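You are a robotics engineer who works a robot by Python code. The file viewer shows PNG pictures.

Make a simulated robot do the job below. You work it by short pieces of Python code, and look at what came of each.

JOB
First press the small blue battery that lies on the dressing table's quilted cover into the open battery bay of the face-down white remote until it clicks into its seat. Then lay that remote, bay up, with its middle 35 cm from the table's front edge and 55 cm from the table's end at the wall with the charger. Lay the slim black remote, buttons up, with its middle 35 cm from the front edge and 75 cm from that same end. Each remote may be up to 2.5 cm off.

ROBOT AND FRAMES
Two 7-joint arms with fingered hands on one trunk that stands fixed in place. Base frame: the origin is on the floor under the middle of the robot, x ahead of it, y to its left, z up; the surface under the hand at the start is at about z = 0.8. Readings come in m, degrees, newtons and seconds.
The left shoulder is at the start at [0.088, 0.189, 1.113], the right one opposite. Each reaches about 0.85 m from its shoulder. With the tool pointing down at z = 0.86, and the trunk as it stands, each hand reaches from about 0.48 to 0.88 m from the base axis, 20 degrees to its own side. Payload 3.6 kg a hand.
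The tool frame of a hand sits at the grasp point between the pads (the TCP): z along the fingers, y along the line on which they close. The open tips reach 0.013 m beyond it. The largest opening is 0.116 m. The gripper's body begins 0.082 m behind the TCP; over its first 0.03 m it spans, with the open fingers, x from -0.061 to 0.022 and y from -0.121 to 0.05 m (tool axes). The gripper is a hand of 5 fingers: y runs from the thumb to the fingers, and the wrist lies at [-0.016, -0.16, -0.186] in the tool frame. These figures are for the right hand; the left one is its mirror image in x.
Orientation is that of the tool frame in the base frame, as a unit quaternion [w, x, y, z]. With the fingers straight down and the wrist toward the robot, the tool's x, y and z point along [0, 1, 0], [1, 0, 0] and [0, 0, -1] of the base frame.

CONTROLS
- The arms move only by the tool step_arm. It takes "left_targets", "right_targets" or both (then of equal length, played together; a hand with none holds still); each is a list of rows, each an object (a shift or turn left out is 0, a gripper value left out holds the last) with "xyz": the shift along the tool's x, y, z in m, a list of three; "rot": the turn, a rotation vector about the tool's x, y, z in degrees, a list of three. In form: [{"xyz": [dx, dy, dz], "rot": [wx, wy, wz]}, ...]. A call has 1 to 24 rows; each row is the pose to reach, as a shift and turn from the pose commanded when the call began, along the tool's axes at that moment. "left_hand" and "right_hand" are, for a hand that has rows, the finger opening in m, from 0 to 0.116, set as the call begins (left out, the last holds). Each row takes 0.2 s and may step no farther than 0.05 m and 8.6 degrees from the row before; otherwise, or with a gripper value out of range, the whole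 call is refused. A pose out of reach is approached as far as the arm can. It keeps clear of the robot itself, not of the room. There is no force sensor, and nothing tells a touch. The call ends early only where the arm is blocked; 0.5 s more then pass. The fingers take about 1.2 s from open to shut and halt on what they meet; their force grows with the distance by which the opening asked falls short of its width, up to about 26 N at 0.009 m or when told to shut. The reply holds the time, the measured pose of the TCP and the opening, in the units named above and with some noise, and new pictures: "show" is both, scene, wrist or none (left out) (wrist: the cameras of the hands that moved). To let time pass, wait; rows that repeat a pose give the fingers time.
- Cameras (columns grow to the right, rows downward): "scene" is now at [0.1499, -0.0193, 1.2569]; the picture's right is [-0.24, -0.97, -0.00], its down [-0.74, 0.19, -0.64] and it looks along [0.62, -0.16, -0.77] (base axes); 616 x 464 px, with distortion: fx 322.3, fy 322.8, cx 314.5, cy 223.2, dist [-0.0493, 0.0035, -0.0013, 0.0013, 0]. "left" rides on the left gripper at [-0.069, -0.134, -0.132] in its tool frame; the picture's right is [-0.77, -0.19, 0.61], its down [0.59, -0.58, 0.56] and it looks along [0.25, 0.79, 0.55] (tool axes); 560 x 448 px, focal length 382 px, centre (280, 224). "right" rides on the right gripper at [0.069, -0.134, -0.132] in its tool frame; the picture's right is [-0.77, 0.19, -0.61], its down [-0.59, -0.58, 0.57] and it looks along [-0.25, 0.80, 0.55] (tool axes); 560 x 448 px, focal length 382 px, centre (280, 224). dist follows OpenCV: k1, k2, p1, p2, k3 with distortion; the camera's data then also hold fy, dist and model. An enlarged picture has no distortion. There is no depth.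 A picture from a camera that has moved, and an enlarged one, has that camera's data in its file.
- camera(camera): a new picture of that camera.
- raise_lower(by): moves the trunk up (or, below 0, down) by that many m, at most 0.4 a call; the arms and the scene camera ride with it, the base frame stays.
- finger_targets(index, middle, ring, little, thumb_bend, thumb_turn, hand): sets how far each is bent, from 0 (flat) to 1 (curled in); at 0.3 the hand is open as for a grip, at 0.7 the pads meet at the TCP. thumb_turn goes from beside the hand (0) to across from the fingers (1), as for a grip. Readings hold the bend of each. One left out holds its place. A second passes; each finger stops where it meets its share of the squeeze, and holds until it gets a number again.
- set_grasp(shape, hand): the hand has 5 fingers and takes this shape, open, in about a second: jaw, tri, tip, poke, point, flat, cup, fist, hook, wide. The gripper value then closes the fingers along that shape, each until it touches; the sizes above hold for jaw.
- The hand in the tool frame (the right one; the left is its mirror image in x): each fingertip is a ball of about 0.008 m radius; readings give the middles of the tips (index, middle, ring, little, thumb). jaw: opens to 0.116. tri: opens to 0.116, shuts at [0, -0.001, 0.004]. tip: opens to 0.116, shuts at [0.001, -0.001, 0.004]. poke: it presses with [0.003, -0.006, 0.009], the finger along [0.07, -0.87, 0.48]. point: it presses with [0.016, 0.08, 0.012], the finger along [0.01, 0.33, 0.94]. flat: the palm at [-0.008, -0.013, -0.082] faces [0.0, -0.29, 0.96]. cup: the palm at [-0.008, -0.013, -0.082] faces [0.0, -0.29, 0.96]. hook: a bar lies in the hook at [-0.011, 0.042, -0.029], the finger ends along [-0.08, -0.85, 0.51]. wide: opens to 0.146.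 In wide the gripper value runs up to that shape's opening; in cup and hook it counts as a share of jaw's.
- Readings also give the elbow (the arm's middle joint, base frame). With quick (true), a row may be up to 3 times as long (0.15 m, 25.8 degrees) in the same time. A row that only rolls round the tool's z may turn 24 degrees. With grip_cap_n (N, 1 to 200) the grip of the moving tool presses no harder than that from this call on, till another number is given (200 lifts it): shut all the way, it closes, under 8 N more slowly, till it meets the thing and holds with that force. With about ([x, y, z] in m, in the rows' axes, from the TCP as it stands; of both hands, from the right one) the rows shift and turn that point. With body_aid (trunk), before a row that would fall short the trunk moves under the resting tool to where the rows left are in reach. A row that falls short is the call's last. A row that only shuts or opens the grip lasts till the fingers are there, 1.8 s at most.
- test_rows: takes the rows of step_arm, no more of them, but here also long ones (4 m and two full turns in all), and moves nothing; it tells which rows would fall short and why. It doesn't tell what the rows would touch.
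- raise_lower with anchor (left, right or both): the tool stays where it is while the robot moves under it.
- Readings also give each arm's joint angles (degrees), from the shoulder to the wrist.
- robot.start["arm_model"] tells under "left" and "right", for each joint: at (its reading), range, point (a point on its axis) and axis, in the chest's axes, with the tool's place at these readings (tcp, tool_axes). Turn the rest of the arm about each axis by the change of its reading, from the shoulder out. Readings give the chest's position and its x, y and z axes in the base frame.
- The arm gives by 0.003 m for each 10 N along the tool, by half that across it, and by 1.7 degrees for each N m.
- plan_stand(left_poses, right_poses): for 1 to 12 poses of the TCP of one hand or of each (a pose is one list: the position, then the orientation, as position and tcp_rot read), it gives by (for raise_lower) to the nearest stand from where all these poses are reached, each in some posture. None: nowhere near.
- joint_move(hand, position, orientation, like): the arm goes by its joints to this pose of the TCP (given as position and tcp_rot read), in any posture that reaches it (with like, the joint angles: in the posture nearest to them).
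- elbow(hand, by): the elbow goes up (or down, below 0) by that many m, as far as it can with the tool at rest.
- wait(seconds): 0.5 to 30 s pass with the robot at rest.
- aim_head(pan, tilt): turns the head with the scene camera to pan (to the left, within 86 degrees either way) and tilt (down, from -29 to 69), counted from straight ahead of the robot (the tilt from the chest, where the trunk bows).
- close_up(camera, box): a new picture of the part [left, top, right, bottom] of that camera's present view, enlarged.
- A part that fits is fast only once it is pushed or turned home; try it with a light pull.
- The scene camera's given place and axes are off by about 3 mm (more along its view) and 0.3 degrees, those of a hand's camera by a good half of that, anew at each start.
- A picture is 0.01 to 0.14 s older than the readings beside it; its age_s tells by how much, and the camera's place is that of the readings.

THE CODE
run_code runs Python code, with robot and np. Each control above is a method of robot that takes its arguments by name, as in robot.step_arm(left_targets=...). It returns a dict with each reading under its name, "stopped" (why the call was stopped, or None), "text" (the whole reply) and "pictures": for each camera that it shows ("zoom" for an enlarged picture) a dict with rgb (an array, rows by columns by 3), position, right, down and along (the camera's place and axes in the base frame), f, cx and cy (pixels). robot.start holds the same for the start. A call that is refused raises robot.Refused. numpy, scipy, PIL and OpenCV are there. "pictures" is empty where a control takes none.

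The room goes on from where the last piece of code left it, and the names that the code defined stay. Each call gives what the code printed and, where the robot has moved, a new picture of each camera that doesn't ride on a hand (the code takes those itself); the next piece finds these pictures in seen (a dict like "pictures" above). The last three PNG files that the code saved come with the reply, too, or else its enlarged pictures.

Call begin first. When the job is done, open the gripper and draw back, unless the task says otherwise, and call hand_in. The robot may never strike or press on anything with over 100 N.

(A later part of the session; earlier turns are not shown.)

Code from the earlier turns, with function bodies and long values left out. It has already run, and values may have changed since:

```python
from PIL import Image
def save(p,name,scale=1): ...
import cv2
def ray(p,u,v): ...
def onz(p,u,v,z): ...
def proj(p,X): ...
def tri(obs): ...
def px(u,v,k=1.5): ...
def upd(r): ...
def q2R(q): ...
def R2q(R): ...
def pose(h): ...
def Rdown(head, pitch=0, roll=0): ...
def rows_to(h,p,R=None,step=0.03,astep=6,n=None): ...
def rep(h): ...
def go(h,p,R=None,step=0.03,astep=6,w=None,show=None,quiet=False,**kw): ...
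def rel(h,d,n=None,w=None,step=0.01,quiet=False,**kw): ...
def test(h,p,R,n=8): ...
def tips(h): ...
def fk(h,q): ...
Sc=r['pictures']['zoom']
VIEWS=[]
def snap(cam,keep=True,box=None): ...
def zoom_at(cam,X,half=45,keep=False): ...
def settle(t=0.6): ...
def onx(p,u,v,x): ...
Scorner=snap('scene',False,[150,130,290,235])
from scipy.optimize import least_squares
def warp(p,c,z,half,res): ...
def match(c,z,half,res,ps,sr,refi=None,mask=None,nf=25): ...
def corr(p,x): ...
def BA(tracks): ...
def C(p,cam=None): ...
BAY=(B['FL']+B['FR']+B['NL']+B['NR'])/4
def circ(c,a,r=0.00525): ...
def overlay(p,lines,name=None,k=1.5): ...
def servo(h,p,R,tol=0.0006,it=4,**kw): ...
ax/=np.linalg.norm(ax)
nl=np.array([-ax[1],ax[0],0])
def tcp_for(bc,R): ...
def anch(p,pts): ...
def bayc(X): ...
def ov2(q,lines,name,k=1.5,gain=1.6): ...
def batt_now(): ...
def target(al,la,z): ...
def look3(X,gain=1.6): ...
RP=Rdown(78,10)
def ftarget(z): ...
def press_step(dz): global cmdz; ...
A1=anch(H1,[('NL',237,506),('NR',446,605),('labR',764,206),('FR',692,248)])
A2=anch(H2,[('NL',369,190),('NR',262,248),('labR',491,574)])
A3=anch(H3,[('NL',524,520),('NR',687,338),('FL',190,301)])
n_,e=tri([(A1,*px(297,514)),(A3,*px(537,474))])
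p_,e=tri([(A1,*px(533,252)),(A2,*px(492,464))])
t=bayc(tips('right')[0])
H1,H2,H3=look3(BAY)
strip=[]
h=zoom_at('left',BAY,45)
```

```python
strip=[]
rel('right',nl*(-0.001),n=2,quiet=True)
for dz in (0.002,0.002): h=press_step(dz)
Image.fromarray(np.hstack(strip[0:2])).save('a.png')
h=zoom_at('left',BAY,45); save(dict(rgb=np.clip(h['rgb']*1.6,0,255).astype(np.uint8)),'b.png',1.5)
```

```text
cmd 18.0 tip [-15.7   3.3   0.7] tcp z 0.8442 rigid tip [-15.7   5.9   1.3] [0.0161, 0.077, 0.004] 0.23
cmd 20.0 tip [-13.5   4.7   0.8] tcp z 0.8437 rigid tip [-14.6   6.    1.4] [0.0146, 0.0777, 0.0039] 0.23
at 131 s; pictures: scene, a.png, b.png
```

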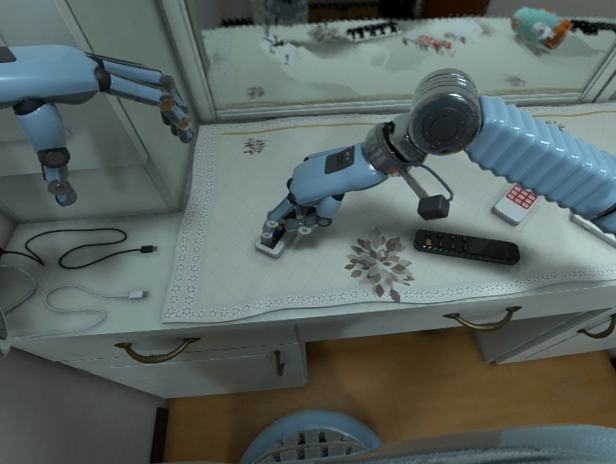

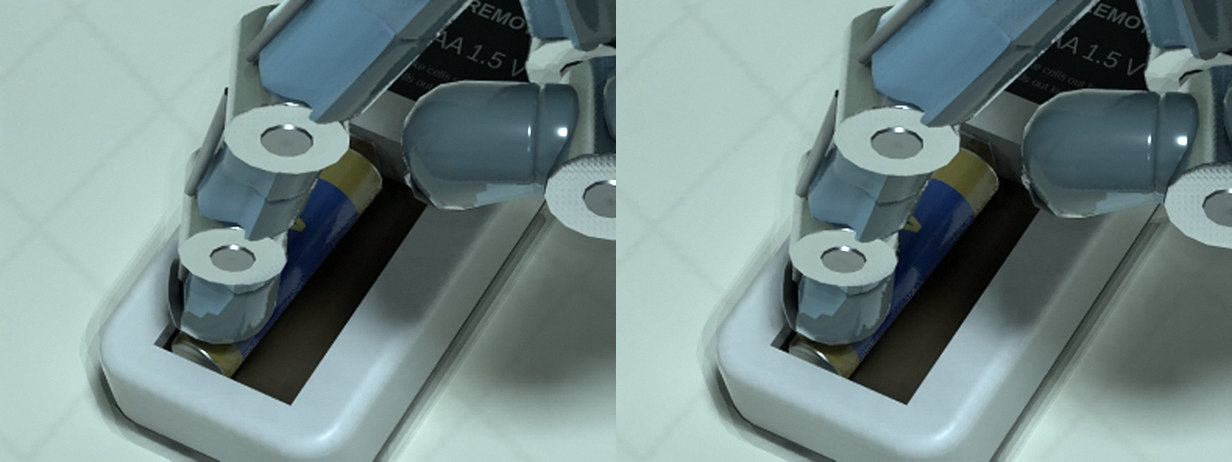

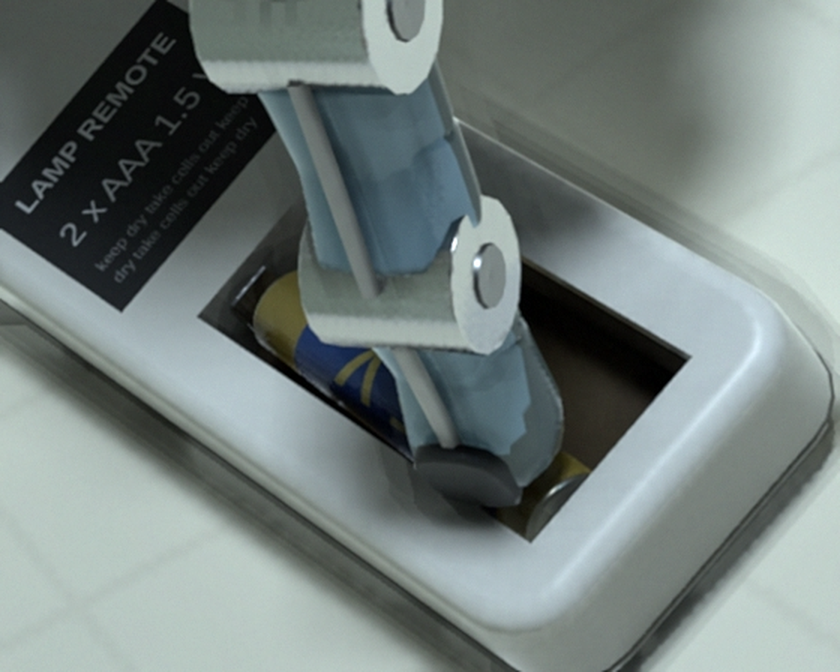

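```python
rel('right',[0,0,0.02],n=6); rel('right',[0.0,-0.01,0.025],n=3); settle(1.5)
H1,H2,H3=look3(BAY)
```

```text
right [ 0.4213 -0.0348  0.8593] y [ 0.2002  0.9637 -0.1766] z [-0.0397 -0.1721 -0.9843] w 0.0 q [51.2, 56.2, -37.5, 124.6, 81.7, -69.5, -10.6] elb [0.2797, -0.4066, 0.9943] stopped None
right [ 0.4193 -0.0459  0.8845] y [ 0.2002  0.9637 -0.1766] z [-0.0397 -0.1721 -0.9843] w 0.0 q [52.6, 58.7, -34.6, 125.4, 86.0, -71.0, -10.6] elb [0.2759, -0.4163, 1.011] stopped None
at 136 s; pictures: scene, a.png, b.png, c.png
```

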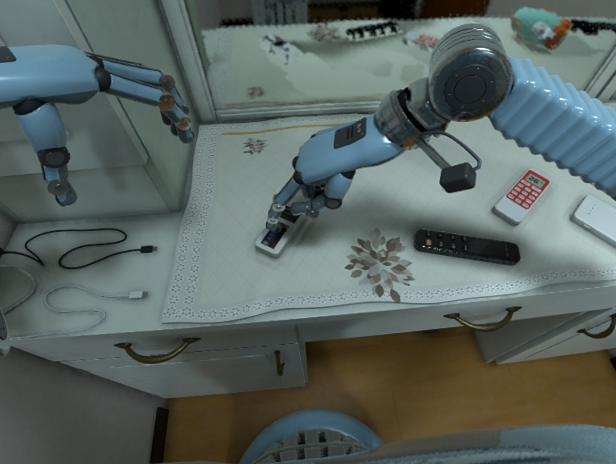

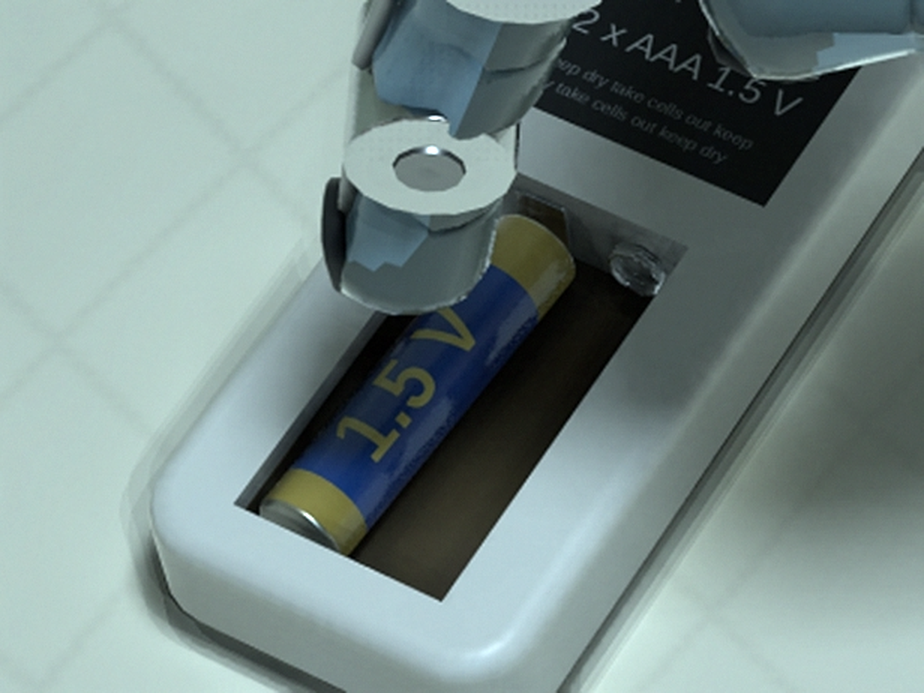

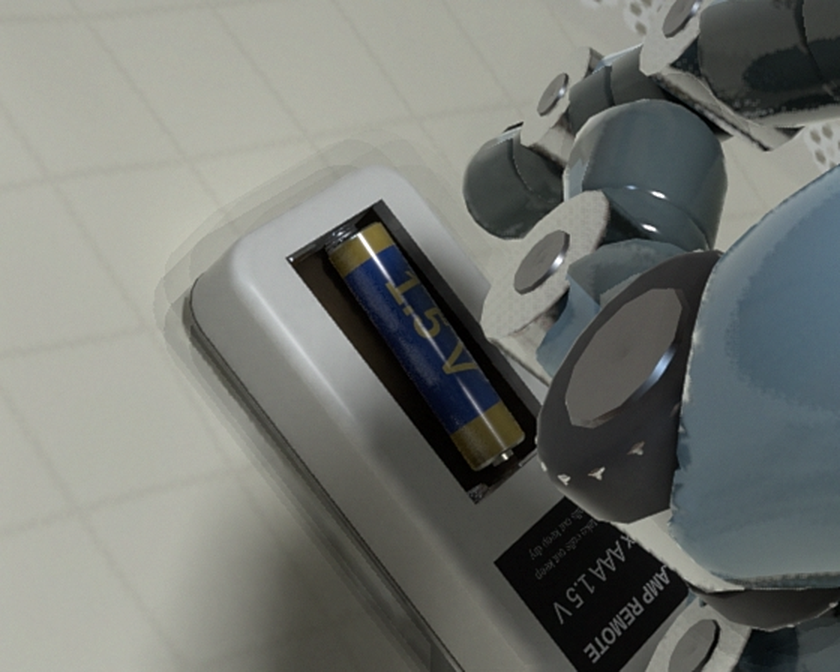

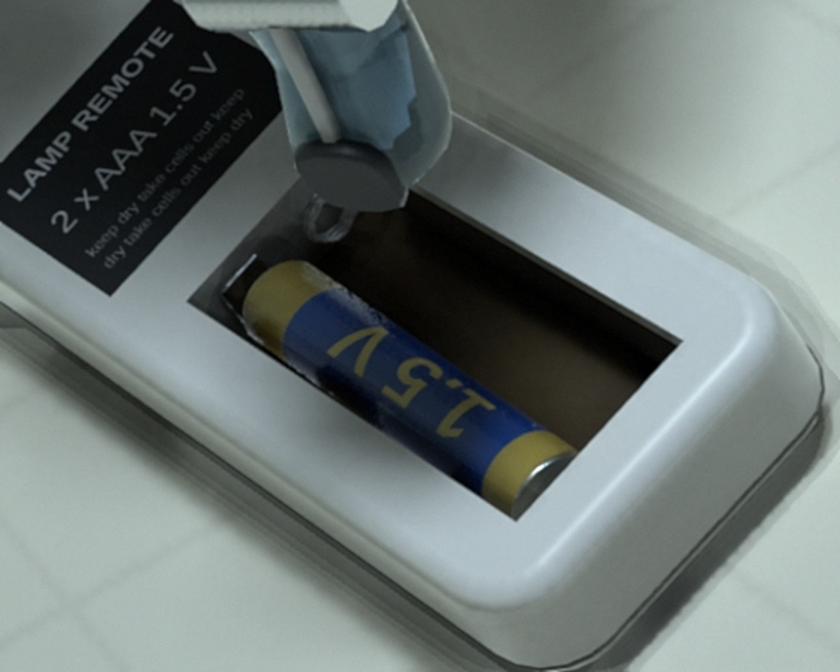

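```python
rel('right',[0.02,-0.04,0.02],n=4); settle()
H1=zoom_at('scene',BAY,26); H2=zoom_at('right',BAY,50); H3=zoom_at('left',BAY,45)
def findc(h,names):
    q=C(h); g=cv2.cvtColor(h['rgb'],cv2.COLOR_RGB2GRAY).astype(np.float32); out=[]
    return q
for h,n in zip((H1,H2,H3),'abc'): save(dict(rgb=np.clip(h['rgb']*1.6,0,255).astype(np.uint8)),n+'.png',1.5)
```

```text
right [ 0.4408 -0.0837  0.9054] y [ 0.1982  0.9648 -0.1729] z [-0.0412 -0.1681 -0.9849] w 0.0 q [52.1, 63.4, -29.7, 120.6, 94.3, -72.8, -18.6] elb [0.2698, -0.4312, 1.0283] stopped None
at 137 s; pictures: scene, a.png, b.png, c.png
```

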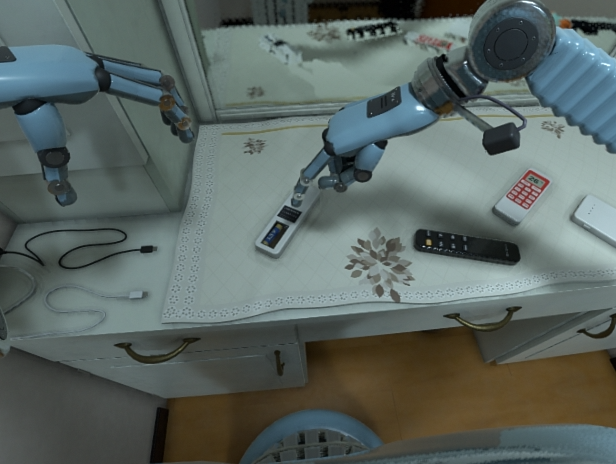

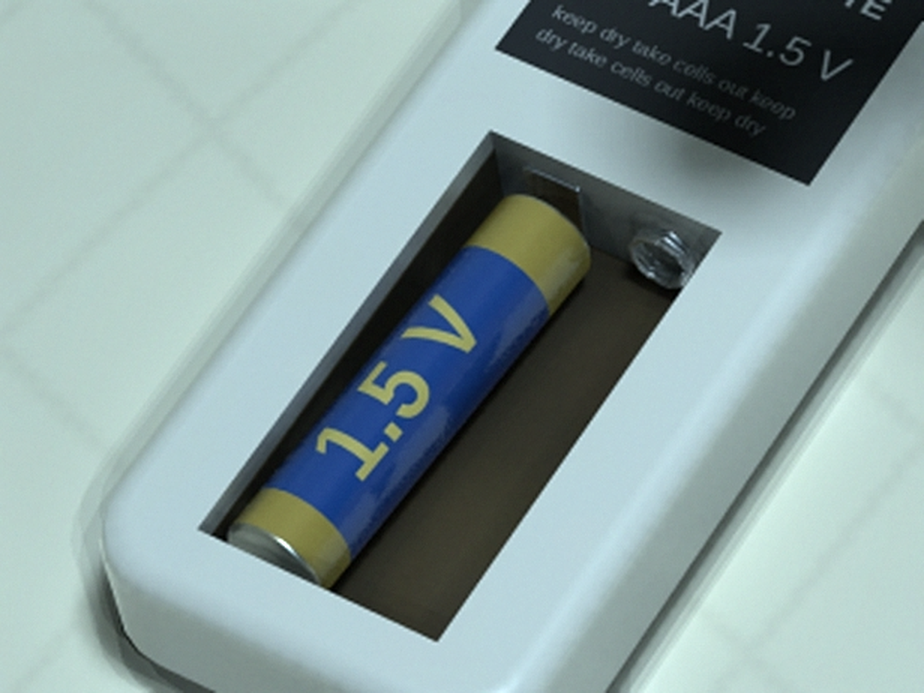

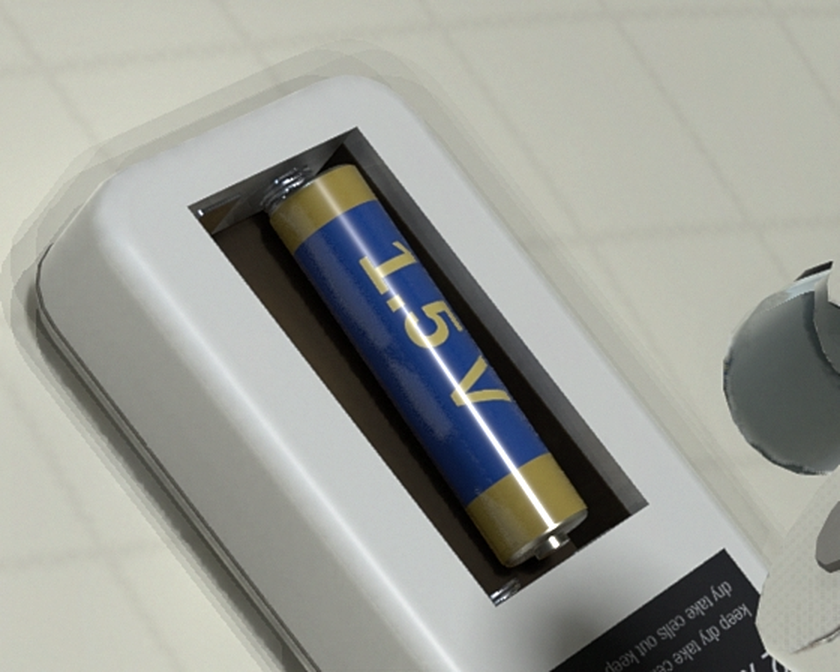

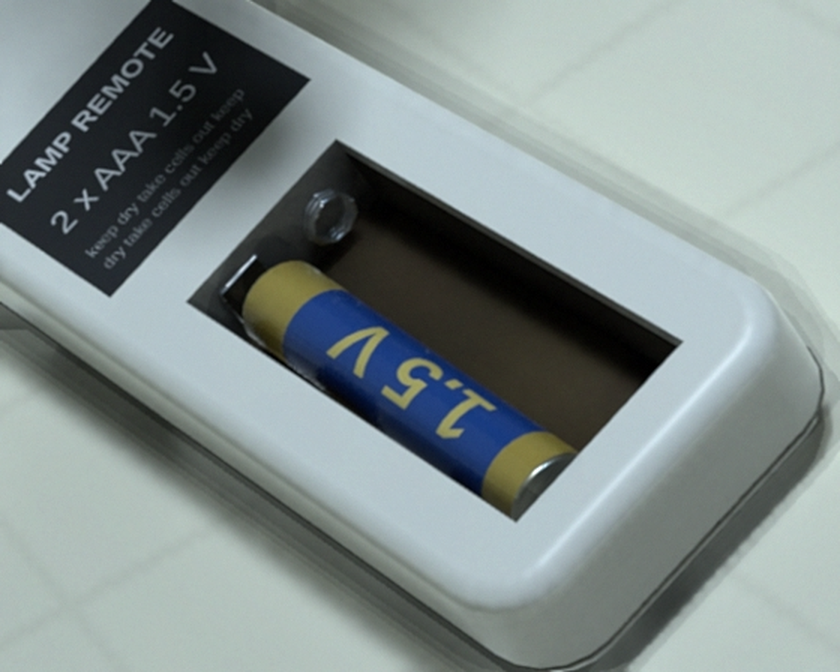

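```python
A1=anch(H1,[('NL',198,529),('NR',438,641),('FL',491,130),('FR',722,233)]); A2=anch(H2,[('NL',357,127),('NR',188,206),('FL',650,507),('FR',496,607)]); A3=anch(H3,[('NL',516,521),('NR',683,342),('FL',187,301),('FR',337,139)])
def fitcyl(sil,x0=(6,-7,6,-7,5.2)):
    def res(x):
        a=BAY+(ax*-21.5+nl*x[0]+np.array([0,0,x[1]]))/1000; b=BAY+(ax*21.5+nl*x[2]+np.array([0,0,x[3]]))/1000; r=[]
        for q,u,v in sil:
            o,d=ray(q,*px(u,v)); n=np.cross(d,b-a); n/=np.linalg.norm(n); r.append(abs((o-a)@n)*1000-x[4])
        return r
    s=least_squares(res,x0); return s.x,s.fun
print(fitcyl([(A1,466,245),(A1,265,487),(A1,550,315),(A1,352,560),(A2,294,252),(A2,468,503),(A2,378,200),(A2,550,453),(A3,343,290),(A3,545,432)]))
print('spring',bayc(tri([(A1,*px(659,260)),(A3,*px(331,217))])[0]))
print('nub',bayc(onz(A2,*px(553,545),BAY[2]-0.0075)))
```

```text
scene shift px [1.8322 3.262 ] mm [0.2482 0.4419]
right shift px [-11.3477   3.6145] mm [-1.6981  0.5409]
left shift px [ 2.2692 -6.8455] mm [ 0.3939 -1.1883]
(array([ 6.8342, -5.5703,  5.0958, -6.8661,  4.9562]), array([-0.097 , -0.0268,  0.2207,  0.2153, -0.0291, -0.2283,  0.1352,
        0.0176, -0.1122, -0.0953]))
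spring [22.8899 -5.8771 -6.5812]
nub [21.5975  5.6213 -7.5   ]
at 137 s; pictures: none, as the robot has not moved
```

```python
ft=np.array([0.0155,0.0777,0.0042])
PR=BAY+ax*(-0.011)+nl*0.0035
go('right',ftarget(0.03),RP,step=0.02,quiet=True)
servo('right',ftarget(0.012),RP,tol=0.001,it=3); settle(); t=bayc(tips('right')[0]); print(t)
cmdz=0; strip=[]
for dz in (t[2]/1000-0.005,0.004,0.003,0.002): h=press_step(dz)
Image.fromarray(np.vstack([np.hstack(strip[0:2]),np.hstack(strip[2:4])])).save('a.png')
h=zoom_at('left',BAY,45); save(dict(rgb=np.clip(h['rgb']*1.6,0,255).astype(np.uint8)),'b.png',1.5)
```

```text
right [ 0.4236 -0.0369  0.8565] y [ 0.2007  0.9647 -0.1703] z [-0.0352 -0.1667 -0.9854] w 0.0 q [50.9, 57.1, -38.2, 124.2, 81.9, -67.9, -11.8] elb [0.2771, -0.4084, 0.9968] stopped None
[-10.3544   2.4115  10.9225]
cmd 5.9 tip [-10.5   2.3   4. ] tcp z 0.8495 rigid tip [-11.3   3.4   5. ] [0.0152, 0.0766, 0.0054] 0.23
cmd 9.9 tip [-12.1   1.4   1.8] tcp z 0.8459 rigid tip [-11.5   1.5   1.7] [0.0161, 0.0778, 0.0041] 0.23
cmd 12.9 tip [-13.5   3.   -0.5] tcp z 0.8433 rigid tip [-12.9   3.1  -0.6] [0.0161, 0.0778, 0.0041] 0.23
cmd 14.9 tip [-13.8   3.1  -0.6] tcp z 0.8421 rigid tip [-13.9   3.6  -1.5] [0.0156, 0.0771, 0.0034] 0.23
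at 145 s; pictures: scene, a.png, b.png
```

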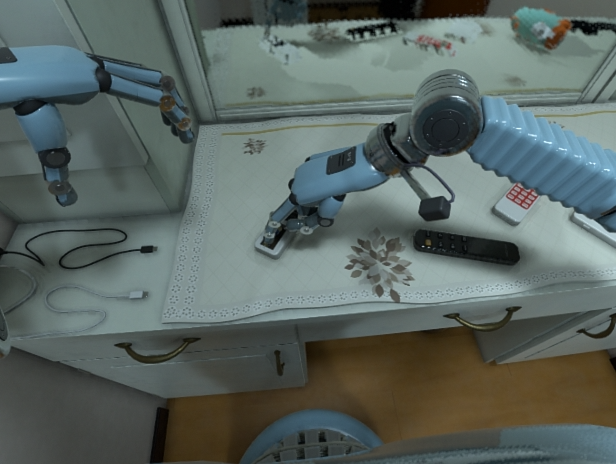

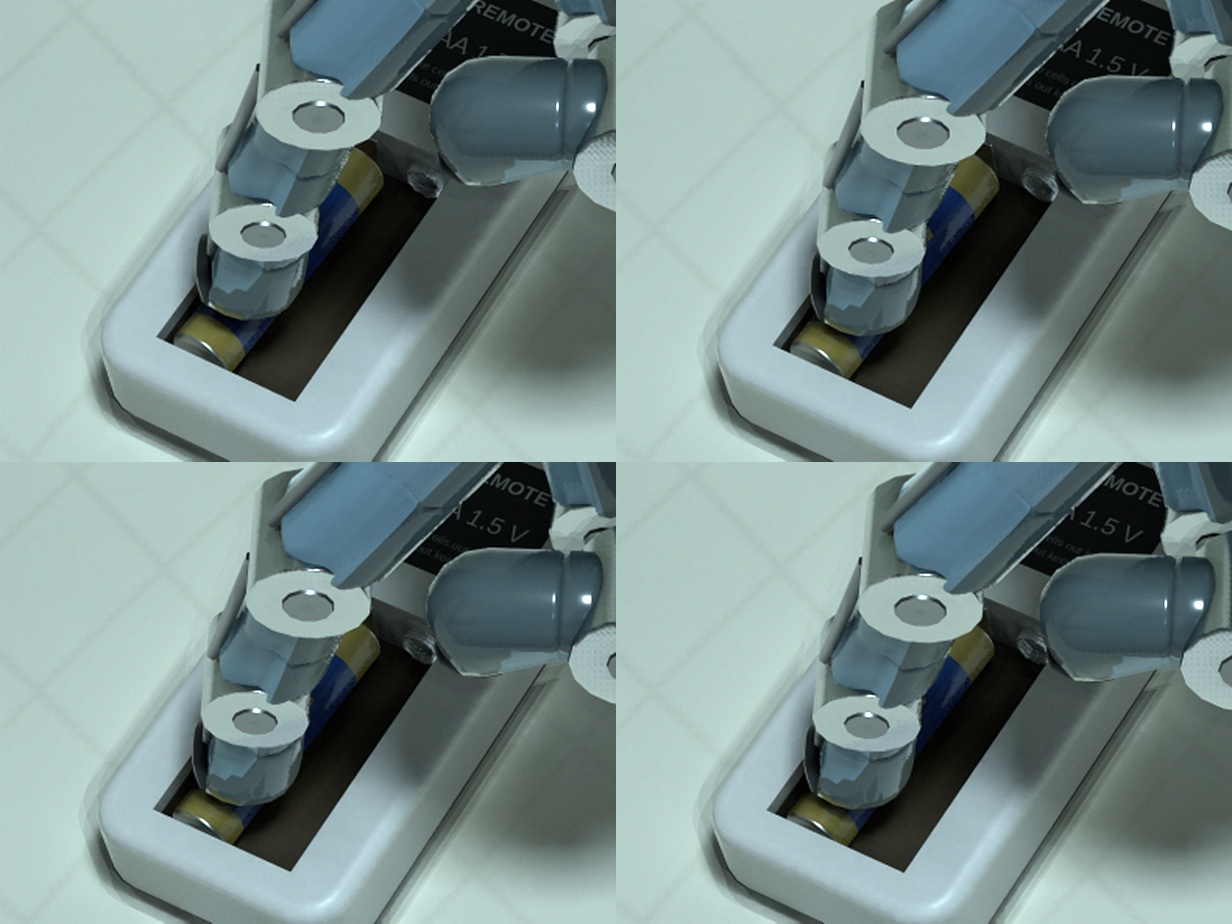

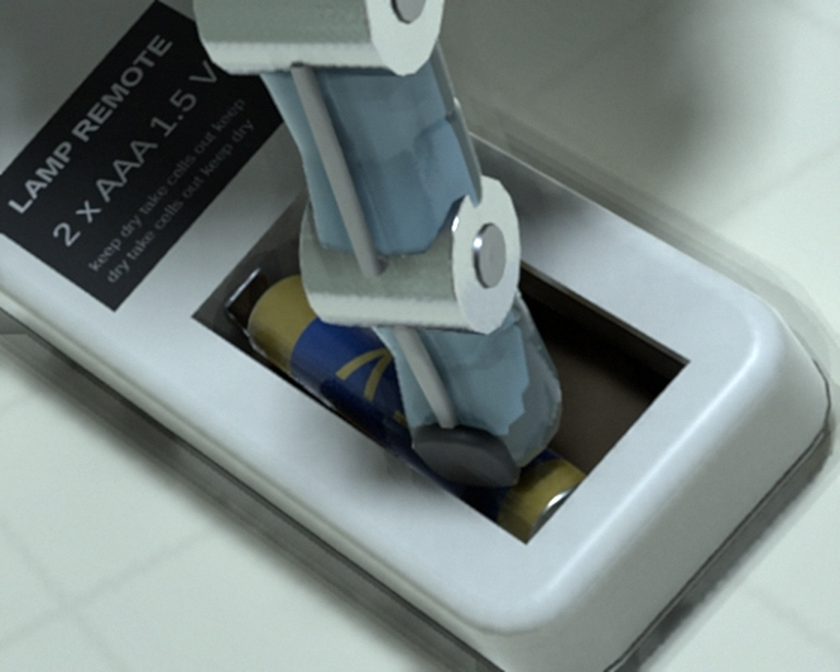

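```python
h=press_step(0.0025)
h=zoom_at('left',BAY,45); strip=[np.clip(h['rgb']*1.6,0,255).astype(np.uint8)]
rel('right',[0,0,0.025],n=6); go('right',[0.4408,-0.0837,0.9054],RP); settle(1.0)
H1=zoom_at('scene',BAY,26); H2=zoom_at('right',BAY,50); H3=zoom_at('left',BAY,45)
for h,n in zip((H1,H2,H3),'abc'): save(dict(rgb=np.clip(h['rgb']*1.6,0,255).astype(np.uint8)),n+'.png',1.5)
```

```text
cmd 17.4 tip [-13.2   3.7  -1.5] tcp z 0.8415 rigid tip [-13.    3.2  -1.9] [0.0155, 0.0782, 0.0037] 0.23
right [ 0.4237 -0.0371  0.8626] y [ 0.2007  0.9637 -0.176 ] z [-0.0338 -0.1727 -0.9844] w 0.1081 q [51.8, 57.3, -37.8, 124.5, 82.4, -68.7, -11.1] elb [0.2782, -0.4108, 1.0031] stopped None
right [ 0.4416 -0.0839  0.9043] y [ 0.2105  0.9627 -0.17  ] z [-0.034  -0.1666 -0.9854] w 0.1081 q [52.2, 64.1, -30.8, 120.9, 93.7, -71.1, -18.4] elb [0.2672, -0.4328, 1.0334] stopped None
at 150 s; pictures: scene, a.png, b.png, c.png
```

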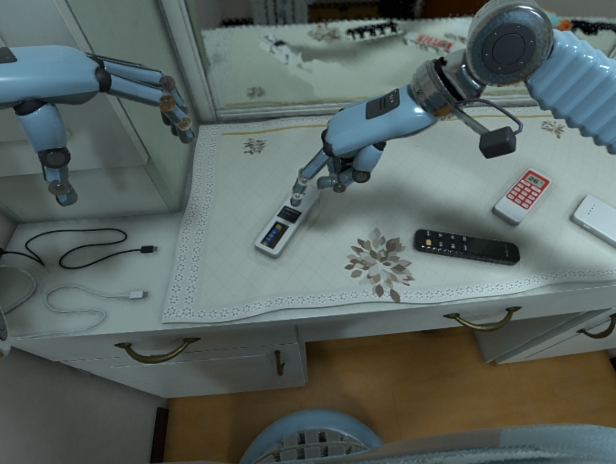

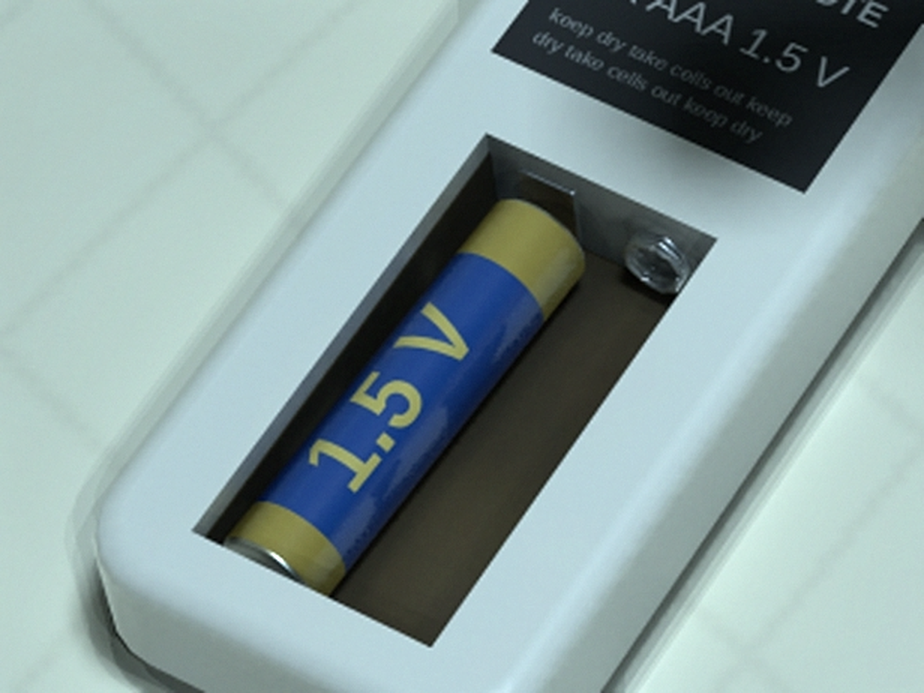

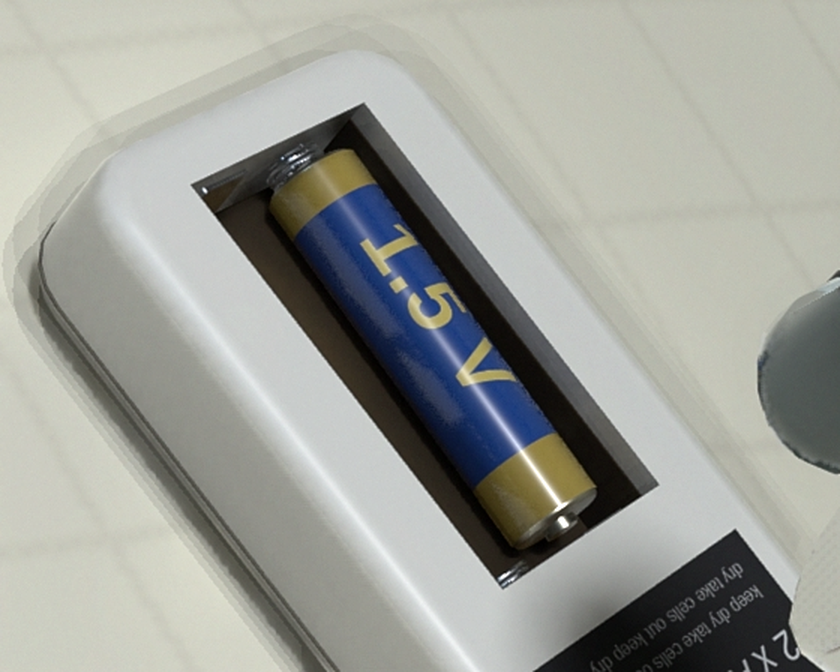

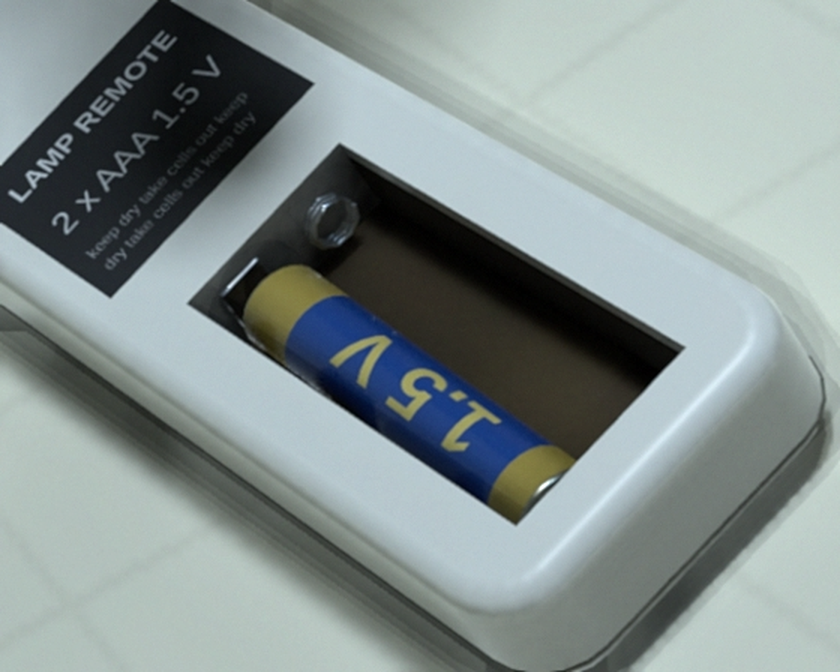

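```python
A1=anch(H1,[('NL',191,531),('NR',432,647),('FL',486,133),('FR',718,239)]); A2=anch(H2,[('NL',364,102),('NR',191,183),('FL',659,486),('FR',503,589)]); A3=anch(H3,[('NL',517,525),('NR',686,348),('FL',188,303),('FR',341,143)])
print(fitcyl([(A1,457,252),(A1,257,501),(A1,544,320),(A1,346,570),(A2,296,240),(A2,476,486),(A2,378,184),(A2,557,433),(A3,343,294),(A3,549,445)]))
go('right',[0.42,-0.25,0.98],Rdown(60)); settle()
def ortho(p,c,z,half,res,name,grid=0.01,gain=1.4):
    im,ok,X=warp(C(p),c,z,half,res); im=np.clip(im*gain,0,255).astype(np.uint8); n=im.shape[0]
    for i in range(-int(half/grid),int(half/grid)+1):
        t=int(round(n/2+i*grid/res)); col=(255,0,0) if i==0 else (255,255,0)
        L_=n if i==0 else (14 if i%5==0 else 6)
        if 0<=t<n: cv2.line(im,(t,0),(t,L_),col,1); cv2.line(im,(0,t),(L_,t),col,1)
    Image.fromarray(im).save(name)
WC=np.array([0.466,0.008,0.827]); KC=np.array([0.385,-0.27,0.825])
Wz=zoom_at('scene',WC,60); ortho(Wz,WC,0.825,0.09,0.00025,'a.png')
Kl=zoom_at('left',KC,70); save(Kl,'b.png',1.5)
p=snap('right',False); save(p,'c.png',1.5)
```

```text
scene shift px [-2.542   5.1085] mm [-0.3448  0.693 ]
right shift px [-7.0011 -8.3211] mm [-1.0343 -1.2293]
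left shift px [ 3.6603 -3.8553] mm [ 0.6354 -0.6692]
(array([ 7.2588, -7.4726,  5.1785, -6.9389,  4.9611]), array([ 0.0074, -0.0273,  0.2249,  0.1642, -0.0393, -0.2153,  0.0896,
       -0.0492, -0.0761, -0.0789]))
right [ 0.4227 -0.251   0.9829] y [0.4986 0.8668 0.0039] z [ 0.001   0.0039 -1.    ] w 0.1081 q [3.8, 84.2, 22.0, 118.2, 118.0, -65.9, -33.4] elb [0.0975, -0.5027, 1.0793] stopped None
at 153 s; pictures: scene, a.png, b.png, c.png
```

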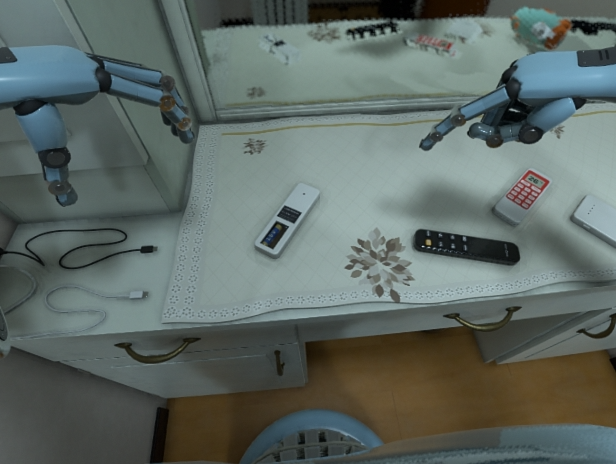

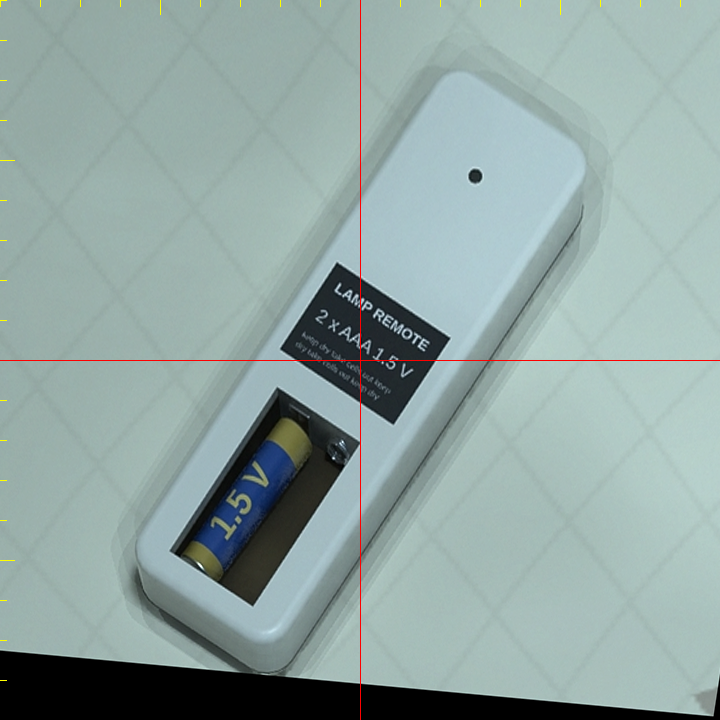

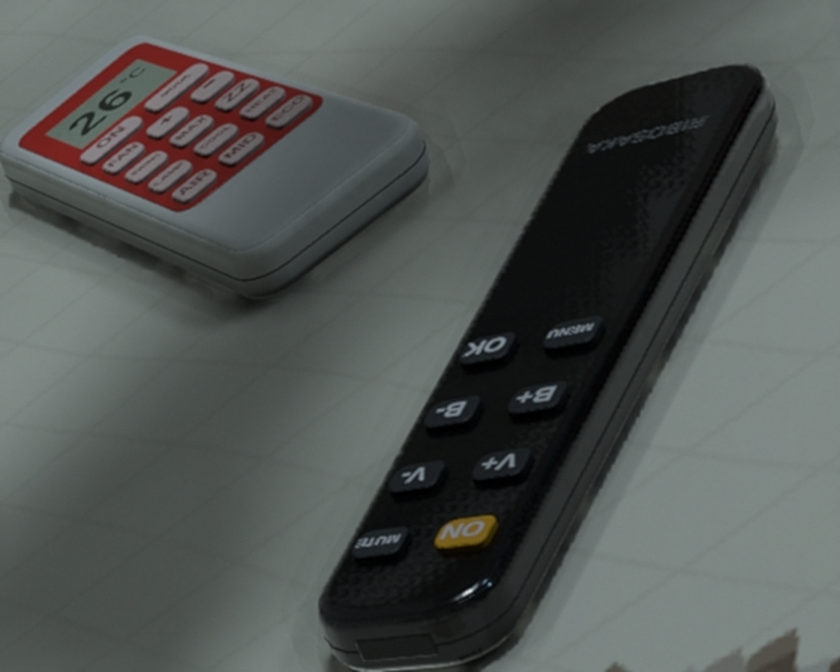

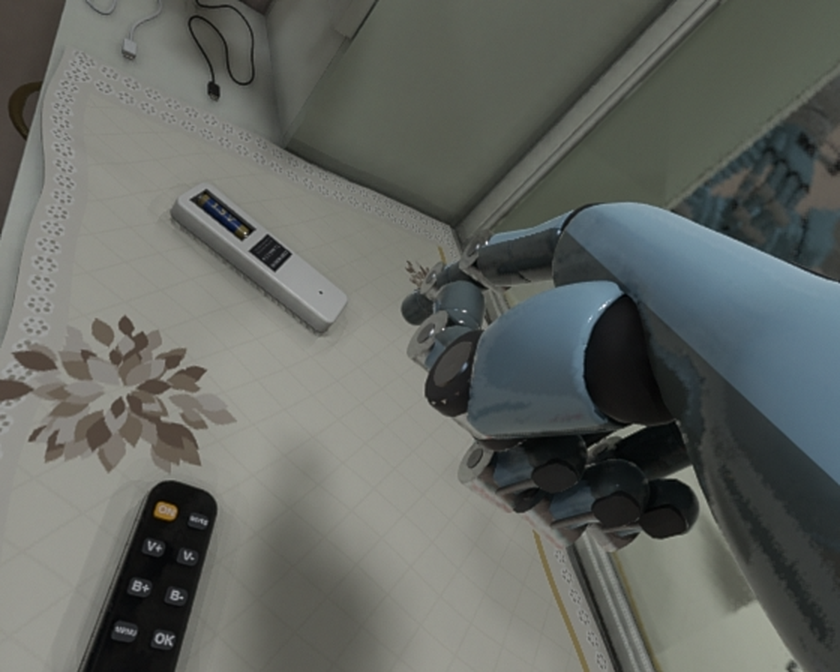

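```python
PR=BAY+ax*(0.008)+nl*0.0042
go('right',ftarget(0.05),RP,step=0.025,quiet=True)
servo('right',ftarget(0.012),RP,tol=0.001,it=3); settle(); t=bayc(tips('right')[0]); print(t)
cmdz=0; strip=[]
for dz in (t[2]/1000-0.004,0.004,0.003,0.002): h=press_step(dz)
Image.fromarray(np.vstack([np.hstack(strip[0:2]),np.hstack(strip[2:4])])).save('d.png')
rel('right',[0,0,0.025],n=6); go('right',[0.4408,-0.0837,0.9054],RP); settle(1.0)
H1=zoom_at('scene',BAY,26); H2=zoom_at('right',BAY,50); H3=zoom_at('left',BAY,45)
for h,n in zip((H1,H2,H3),'abc'): save(dict(rgb=np.clip(h['rgb']*1.6,0,255).astype(np.uint8)),n+'.png',1.5)
```

```text
right [ 0.4388 -0.048   0.857 ] y [ 0.2012  0.9647 -0.1697] z [-0.0292 -0.1673 -0.9855] w 0.1081 q [52.8, 59.5, -39.4, 121.4, 85.0, -65.9, -15.2] elb [0.2816, -0.4165, 1.0089] stopped None
[ 8.8502  2.4406 12.946 ]
cmd 8.9 tip [8.7 3.5 3. ] tcp z 0.8472 rigid tip [7.7 3.9 2.7] [0.0147, 0.0769, 0.004] 0.23
cmd 12.9 tip [9.5 4.9 1.6] tcp z 0.8453 rigid tip [8.5 5.3 1.2] [0.0147, 0.0769, 0.004] 0.23
cmd 15.9 tip [8.3 6.3 0.2] tcp z 0.8431 rigid tip [ 9.4  5.1 -0.4] [0.0161, 0.0791, 0.0034] 0.23
cmd 17.9 tip [ 9.1  6.5 -2. ] tcp z 0.8427 rigid tip [ 9.2  7.3 -0.4] [0.0159, 0.0772, 0.0058] 0.23
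right [ 0.4417 -0.0456  0.8633] y [ 0.2031  0.9643 -0.1697] z [-0.0294 -0.1672 -0.9855] w 0.108 q [53.9, 59.2, -39.1, 121.2, 85.6, -66.7, -14.6] elb [0.2818, -0.4135, 1.0117] stopped None
right [ 0.4416 -0.0838  0.904 ] y [ 0.2028  0.9633 -0.1758] z [-0.032  -0.1729 -0.9844] w 0.108 q [54.2, 66.1, -32.8, 121.2, 95.3, -69.6, -18.5] elb [0.2704, -0.4351, 1.0418] stopped None
at 168 s; pictures: scene, a.png, b.png, c.png
```

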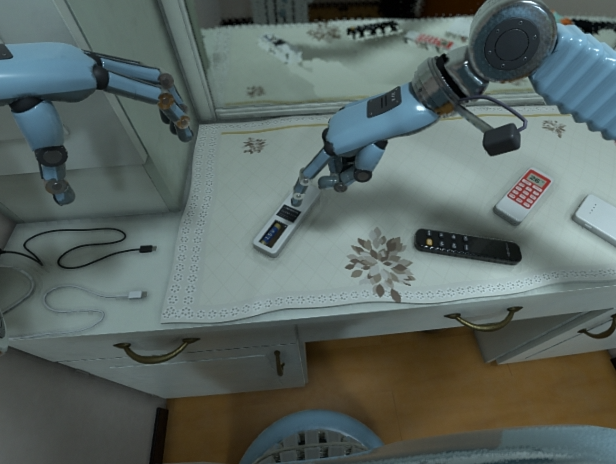

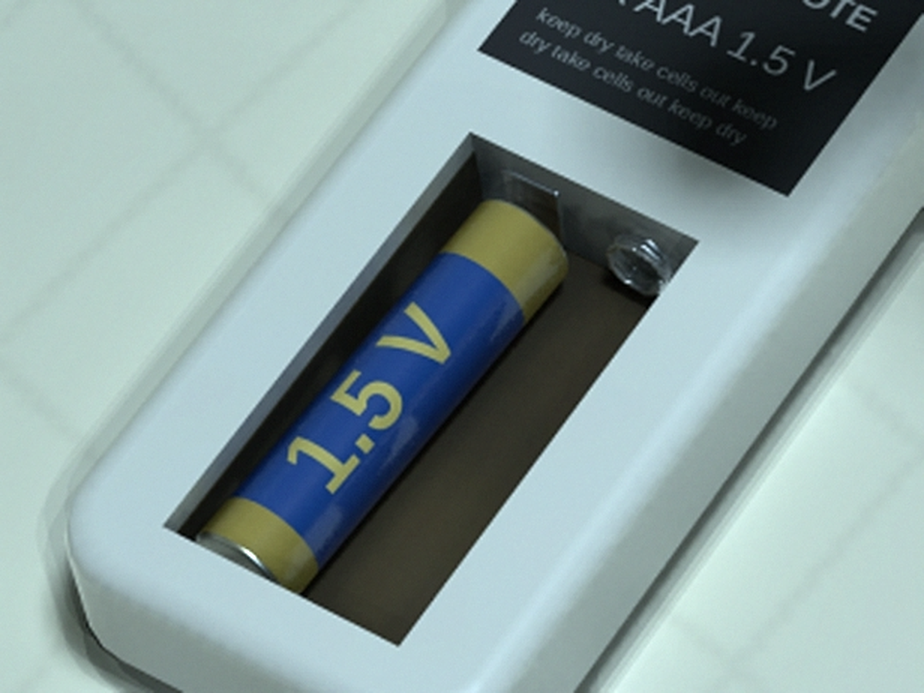

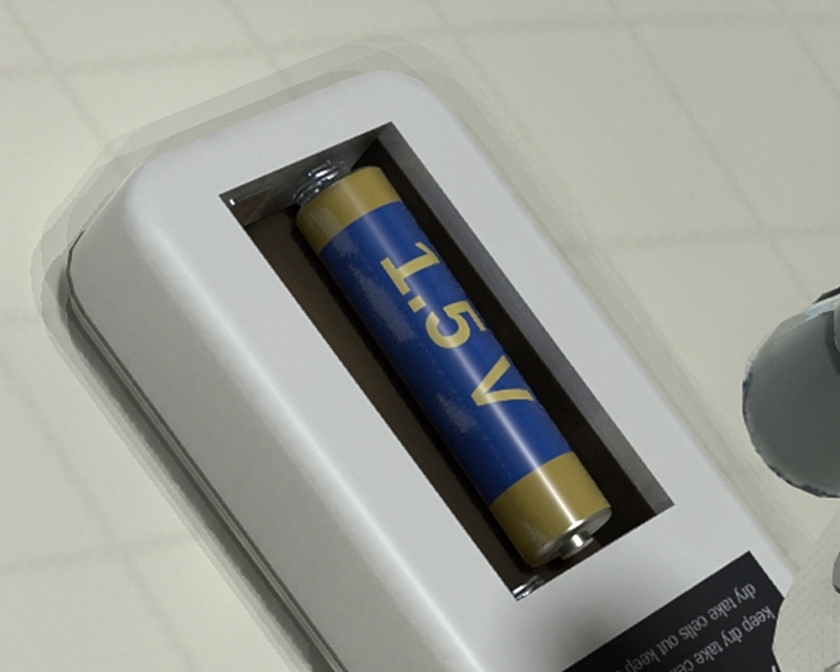

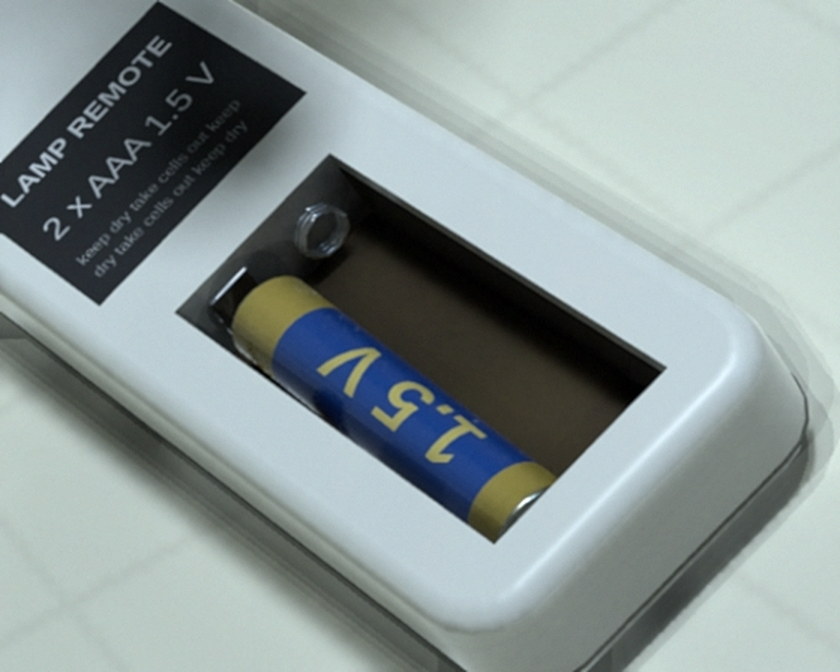

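```python
Scorner['cam']='scene'
Rv=[v for v in VIEWS if v['cam']=='right' and v['f']<500]; print([v['position'] for v in Rv])
Rc=Rv[1]
print('corner',tri([(C(Scorner),*px(122,519)),(C(Rc),*px(304,20))]))
print('back',tri([(C(Scorner),*px(617,133)),(C(Rc),*px(436,122))]))
for z in (0.800,0.804): print(onz(C(Scorner),*px(122,519),z),onz(C(Scorner),*px(617,133),z),[onz(C(Sc),*px(u,v),z) for u,v in[(330,370),(816,692)]])
go('right',[0.44,-0.25,0.98],Rdown(60)); settle()
S6=snap('scene',False)
ortho(S6,np.array([0.45,-0.05,0]),0.804,0.5,0.001,'a.png',grid=0.05)
e1=zoom_at('scene',[0.296,-0.05,0.804],60); ortho(e1,np.array([0.30,-0.05,0]),0.804,0.08,0.00025,'b.png')
e2=zoom_at('scene',[0.296,-0.35,0.804],60); ortho(e2,np.array([0.30,-0.35,0]),0.804,0.08,0.00025,'c.png')
```

```text
[array([ 0.3809, -0.3604,  1.1036]), array([ 0.3306, -0.2907,  1.0657]), array([ 0.2908, -0.1309,  1.0336])]
corner (array([0.301 , 0.4989, 0.7997]), [0.0007, 0.0007])
back (array([0.509 , 0.4954, 0.8046]), [0.001, 0.001])
[0.3002 0.4981 0.8   ] [0.5114 0.4993 0.8   ] [array([0.3009, 0.3778, 0.8   ]), array([0.3005, 0.2332, 0.8   ])]
[0.2988 0.4941 0.804 ] [0.5081 0.4953 0.804 ] [array([0.2995, 0.3749, 0.804 ]), array([0.2991, 0.2316, 0.804 ])]
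right [ 0.4367 -0.2471  0.9827] y [0.5041 0.8637 0.0014] z [-0.0014  0.0025 -1.    ] w 0.108 q [5.6, 90.4, 16.2, 116.0, 122.4, -60.2, -36.2] elb [0.106, -0.5042, 1.1089] stopped None
at 170 s; pictures: scene, a.png, b.png, c.png
```

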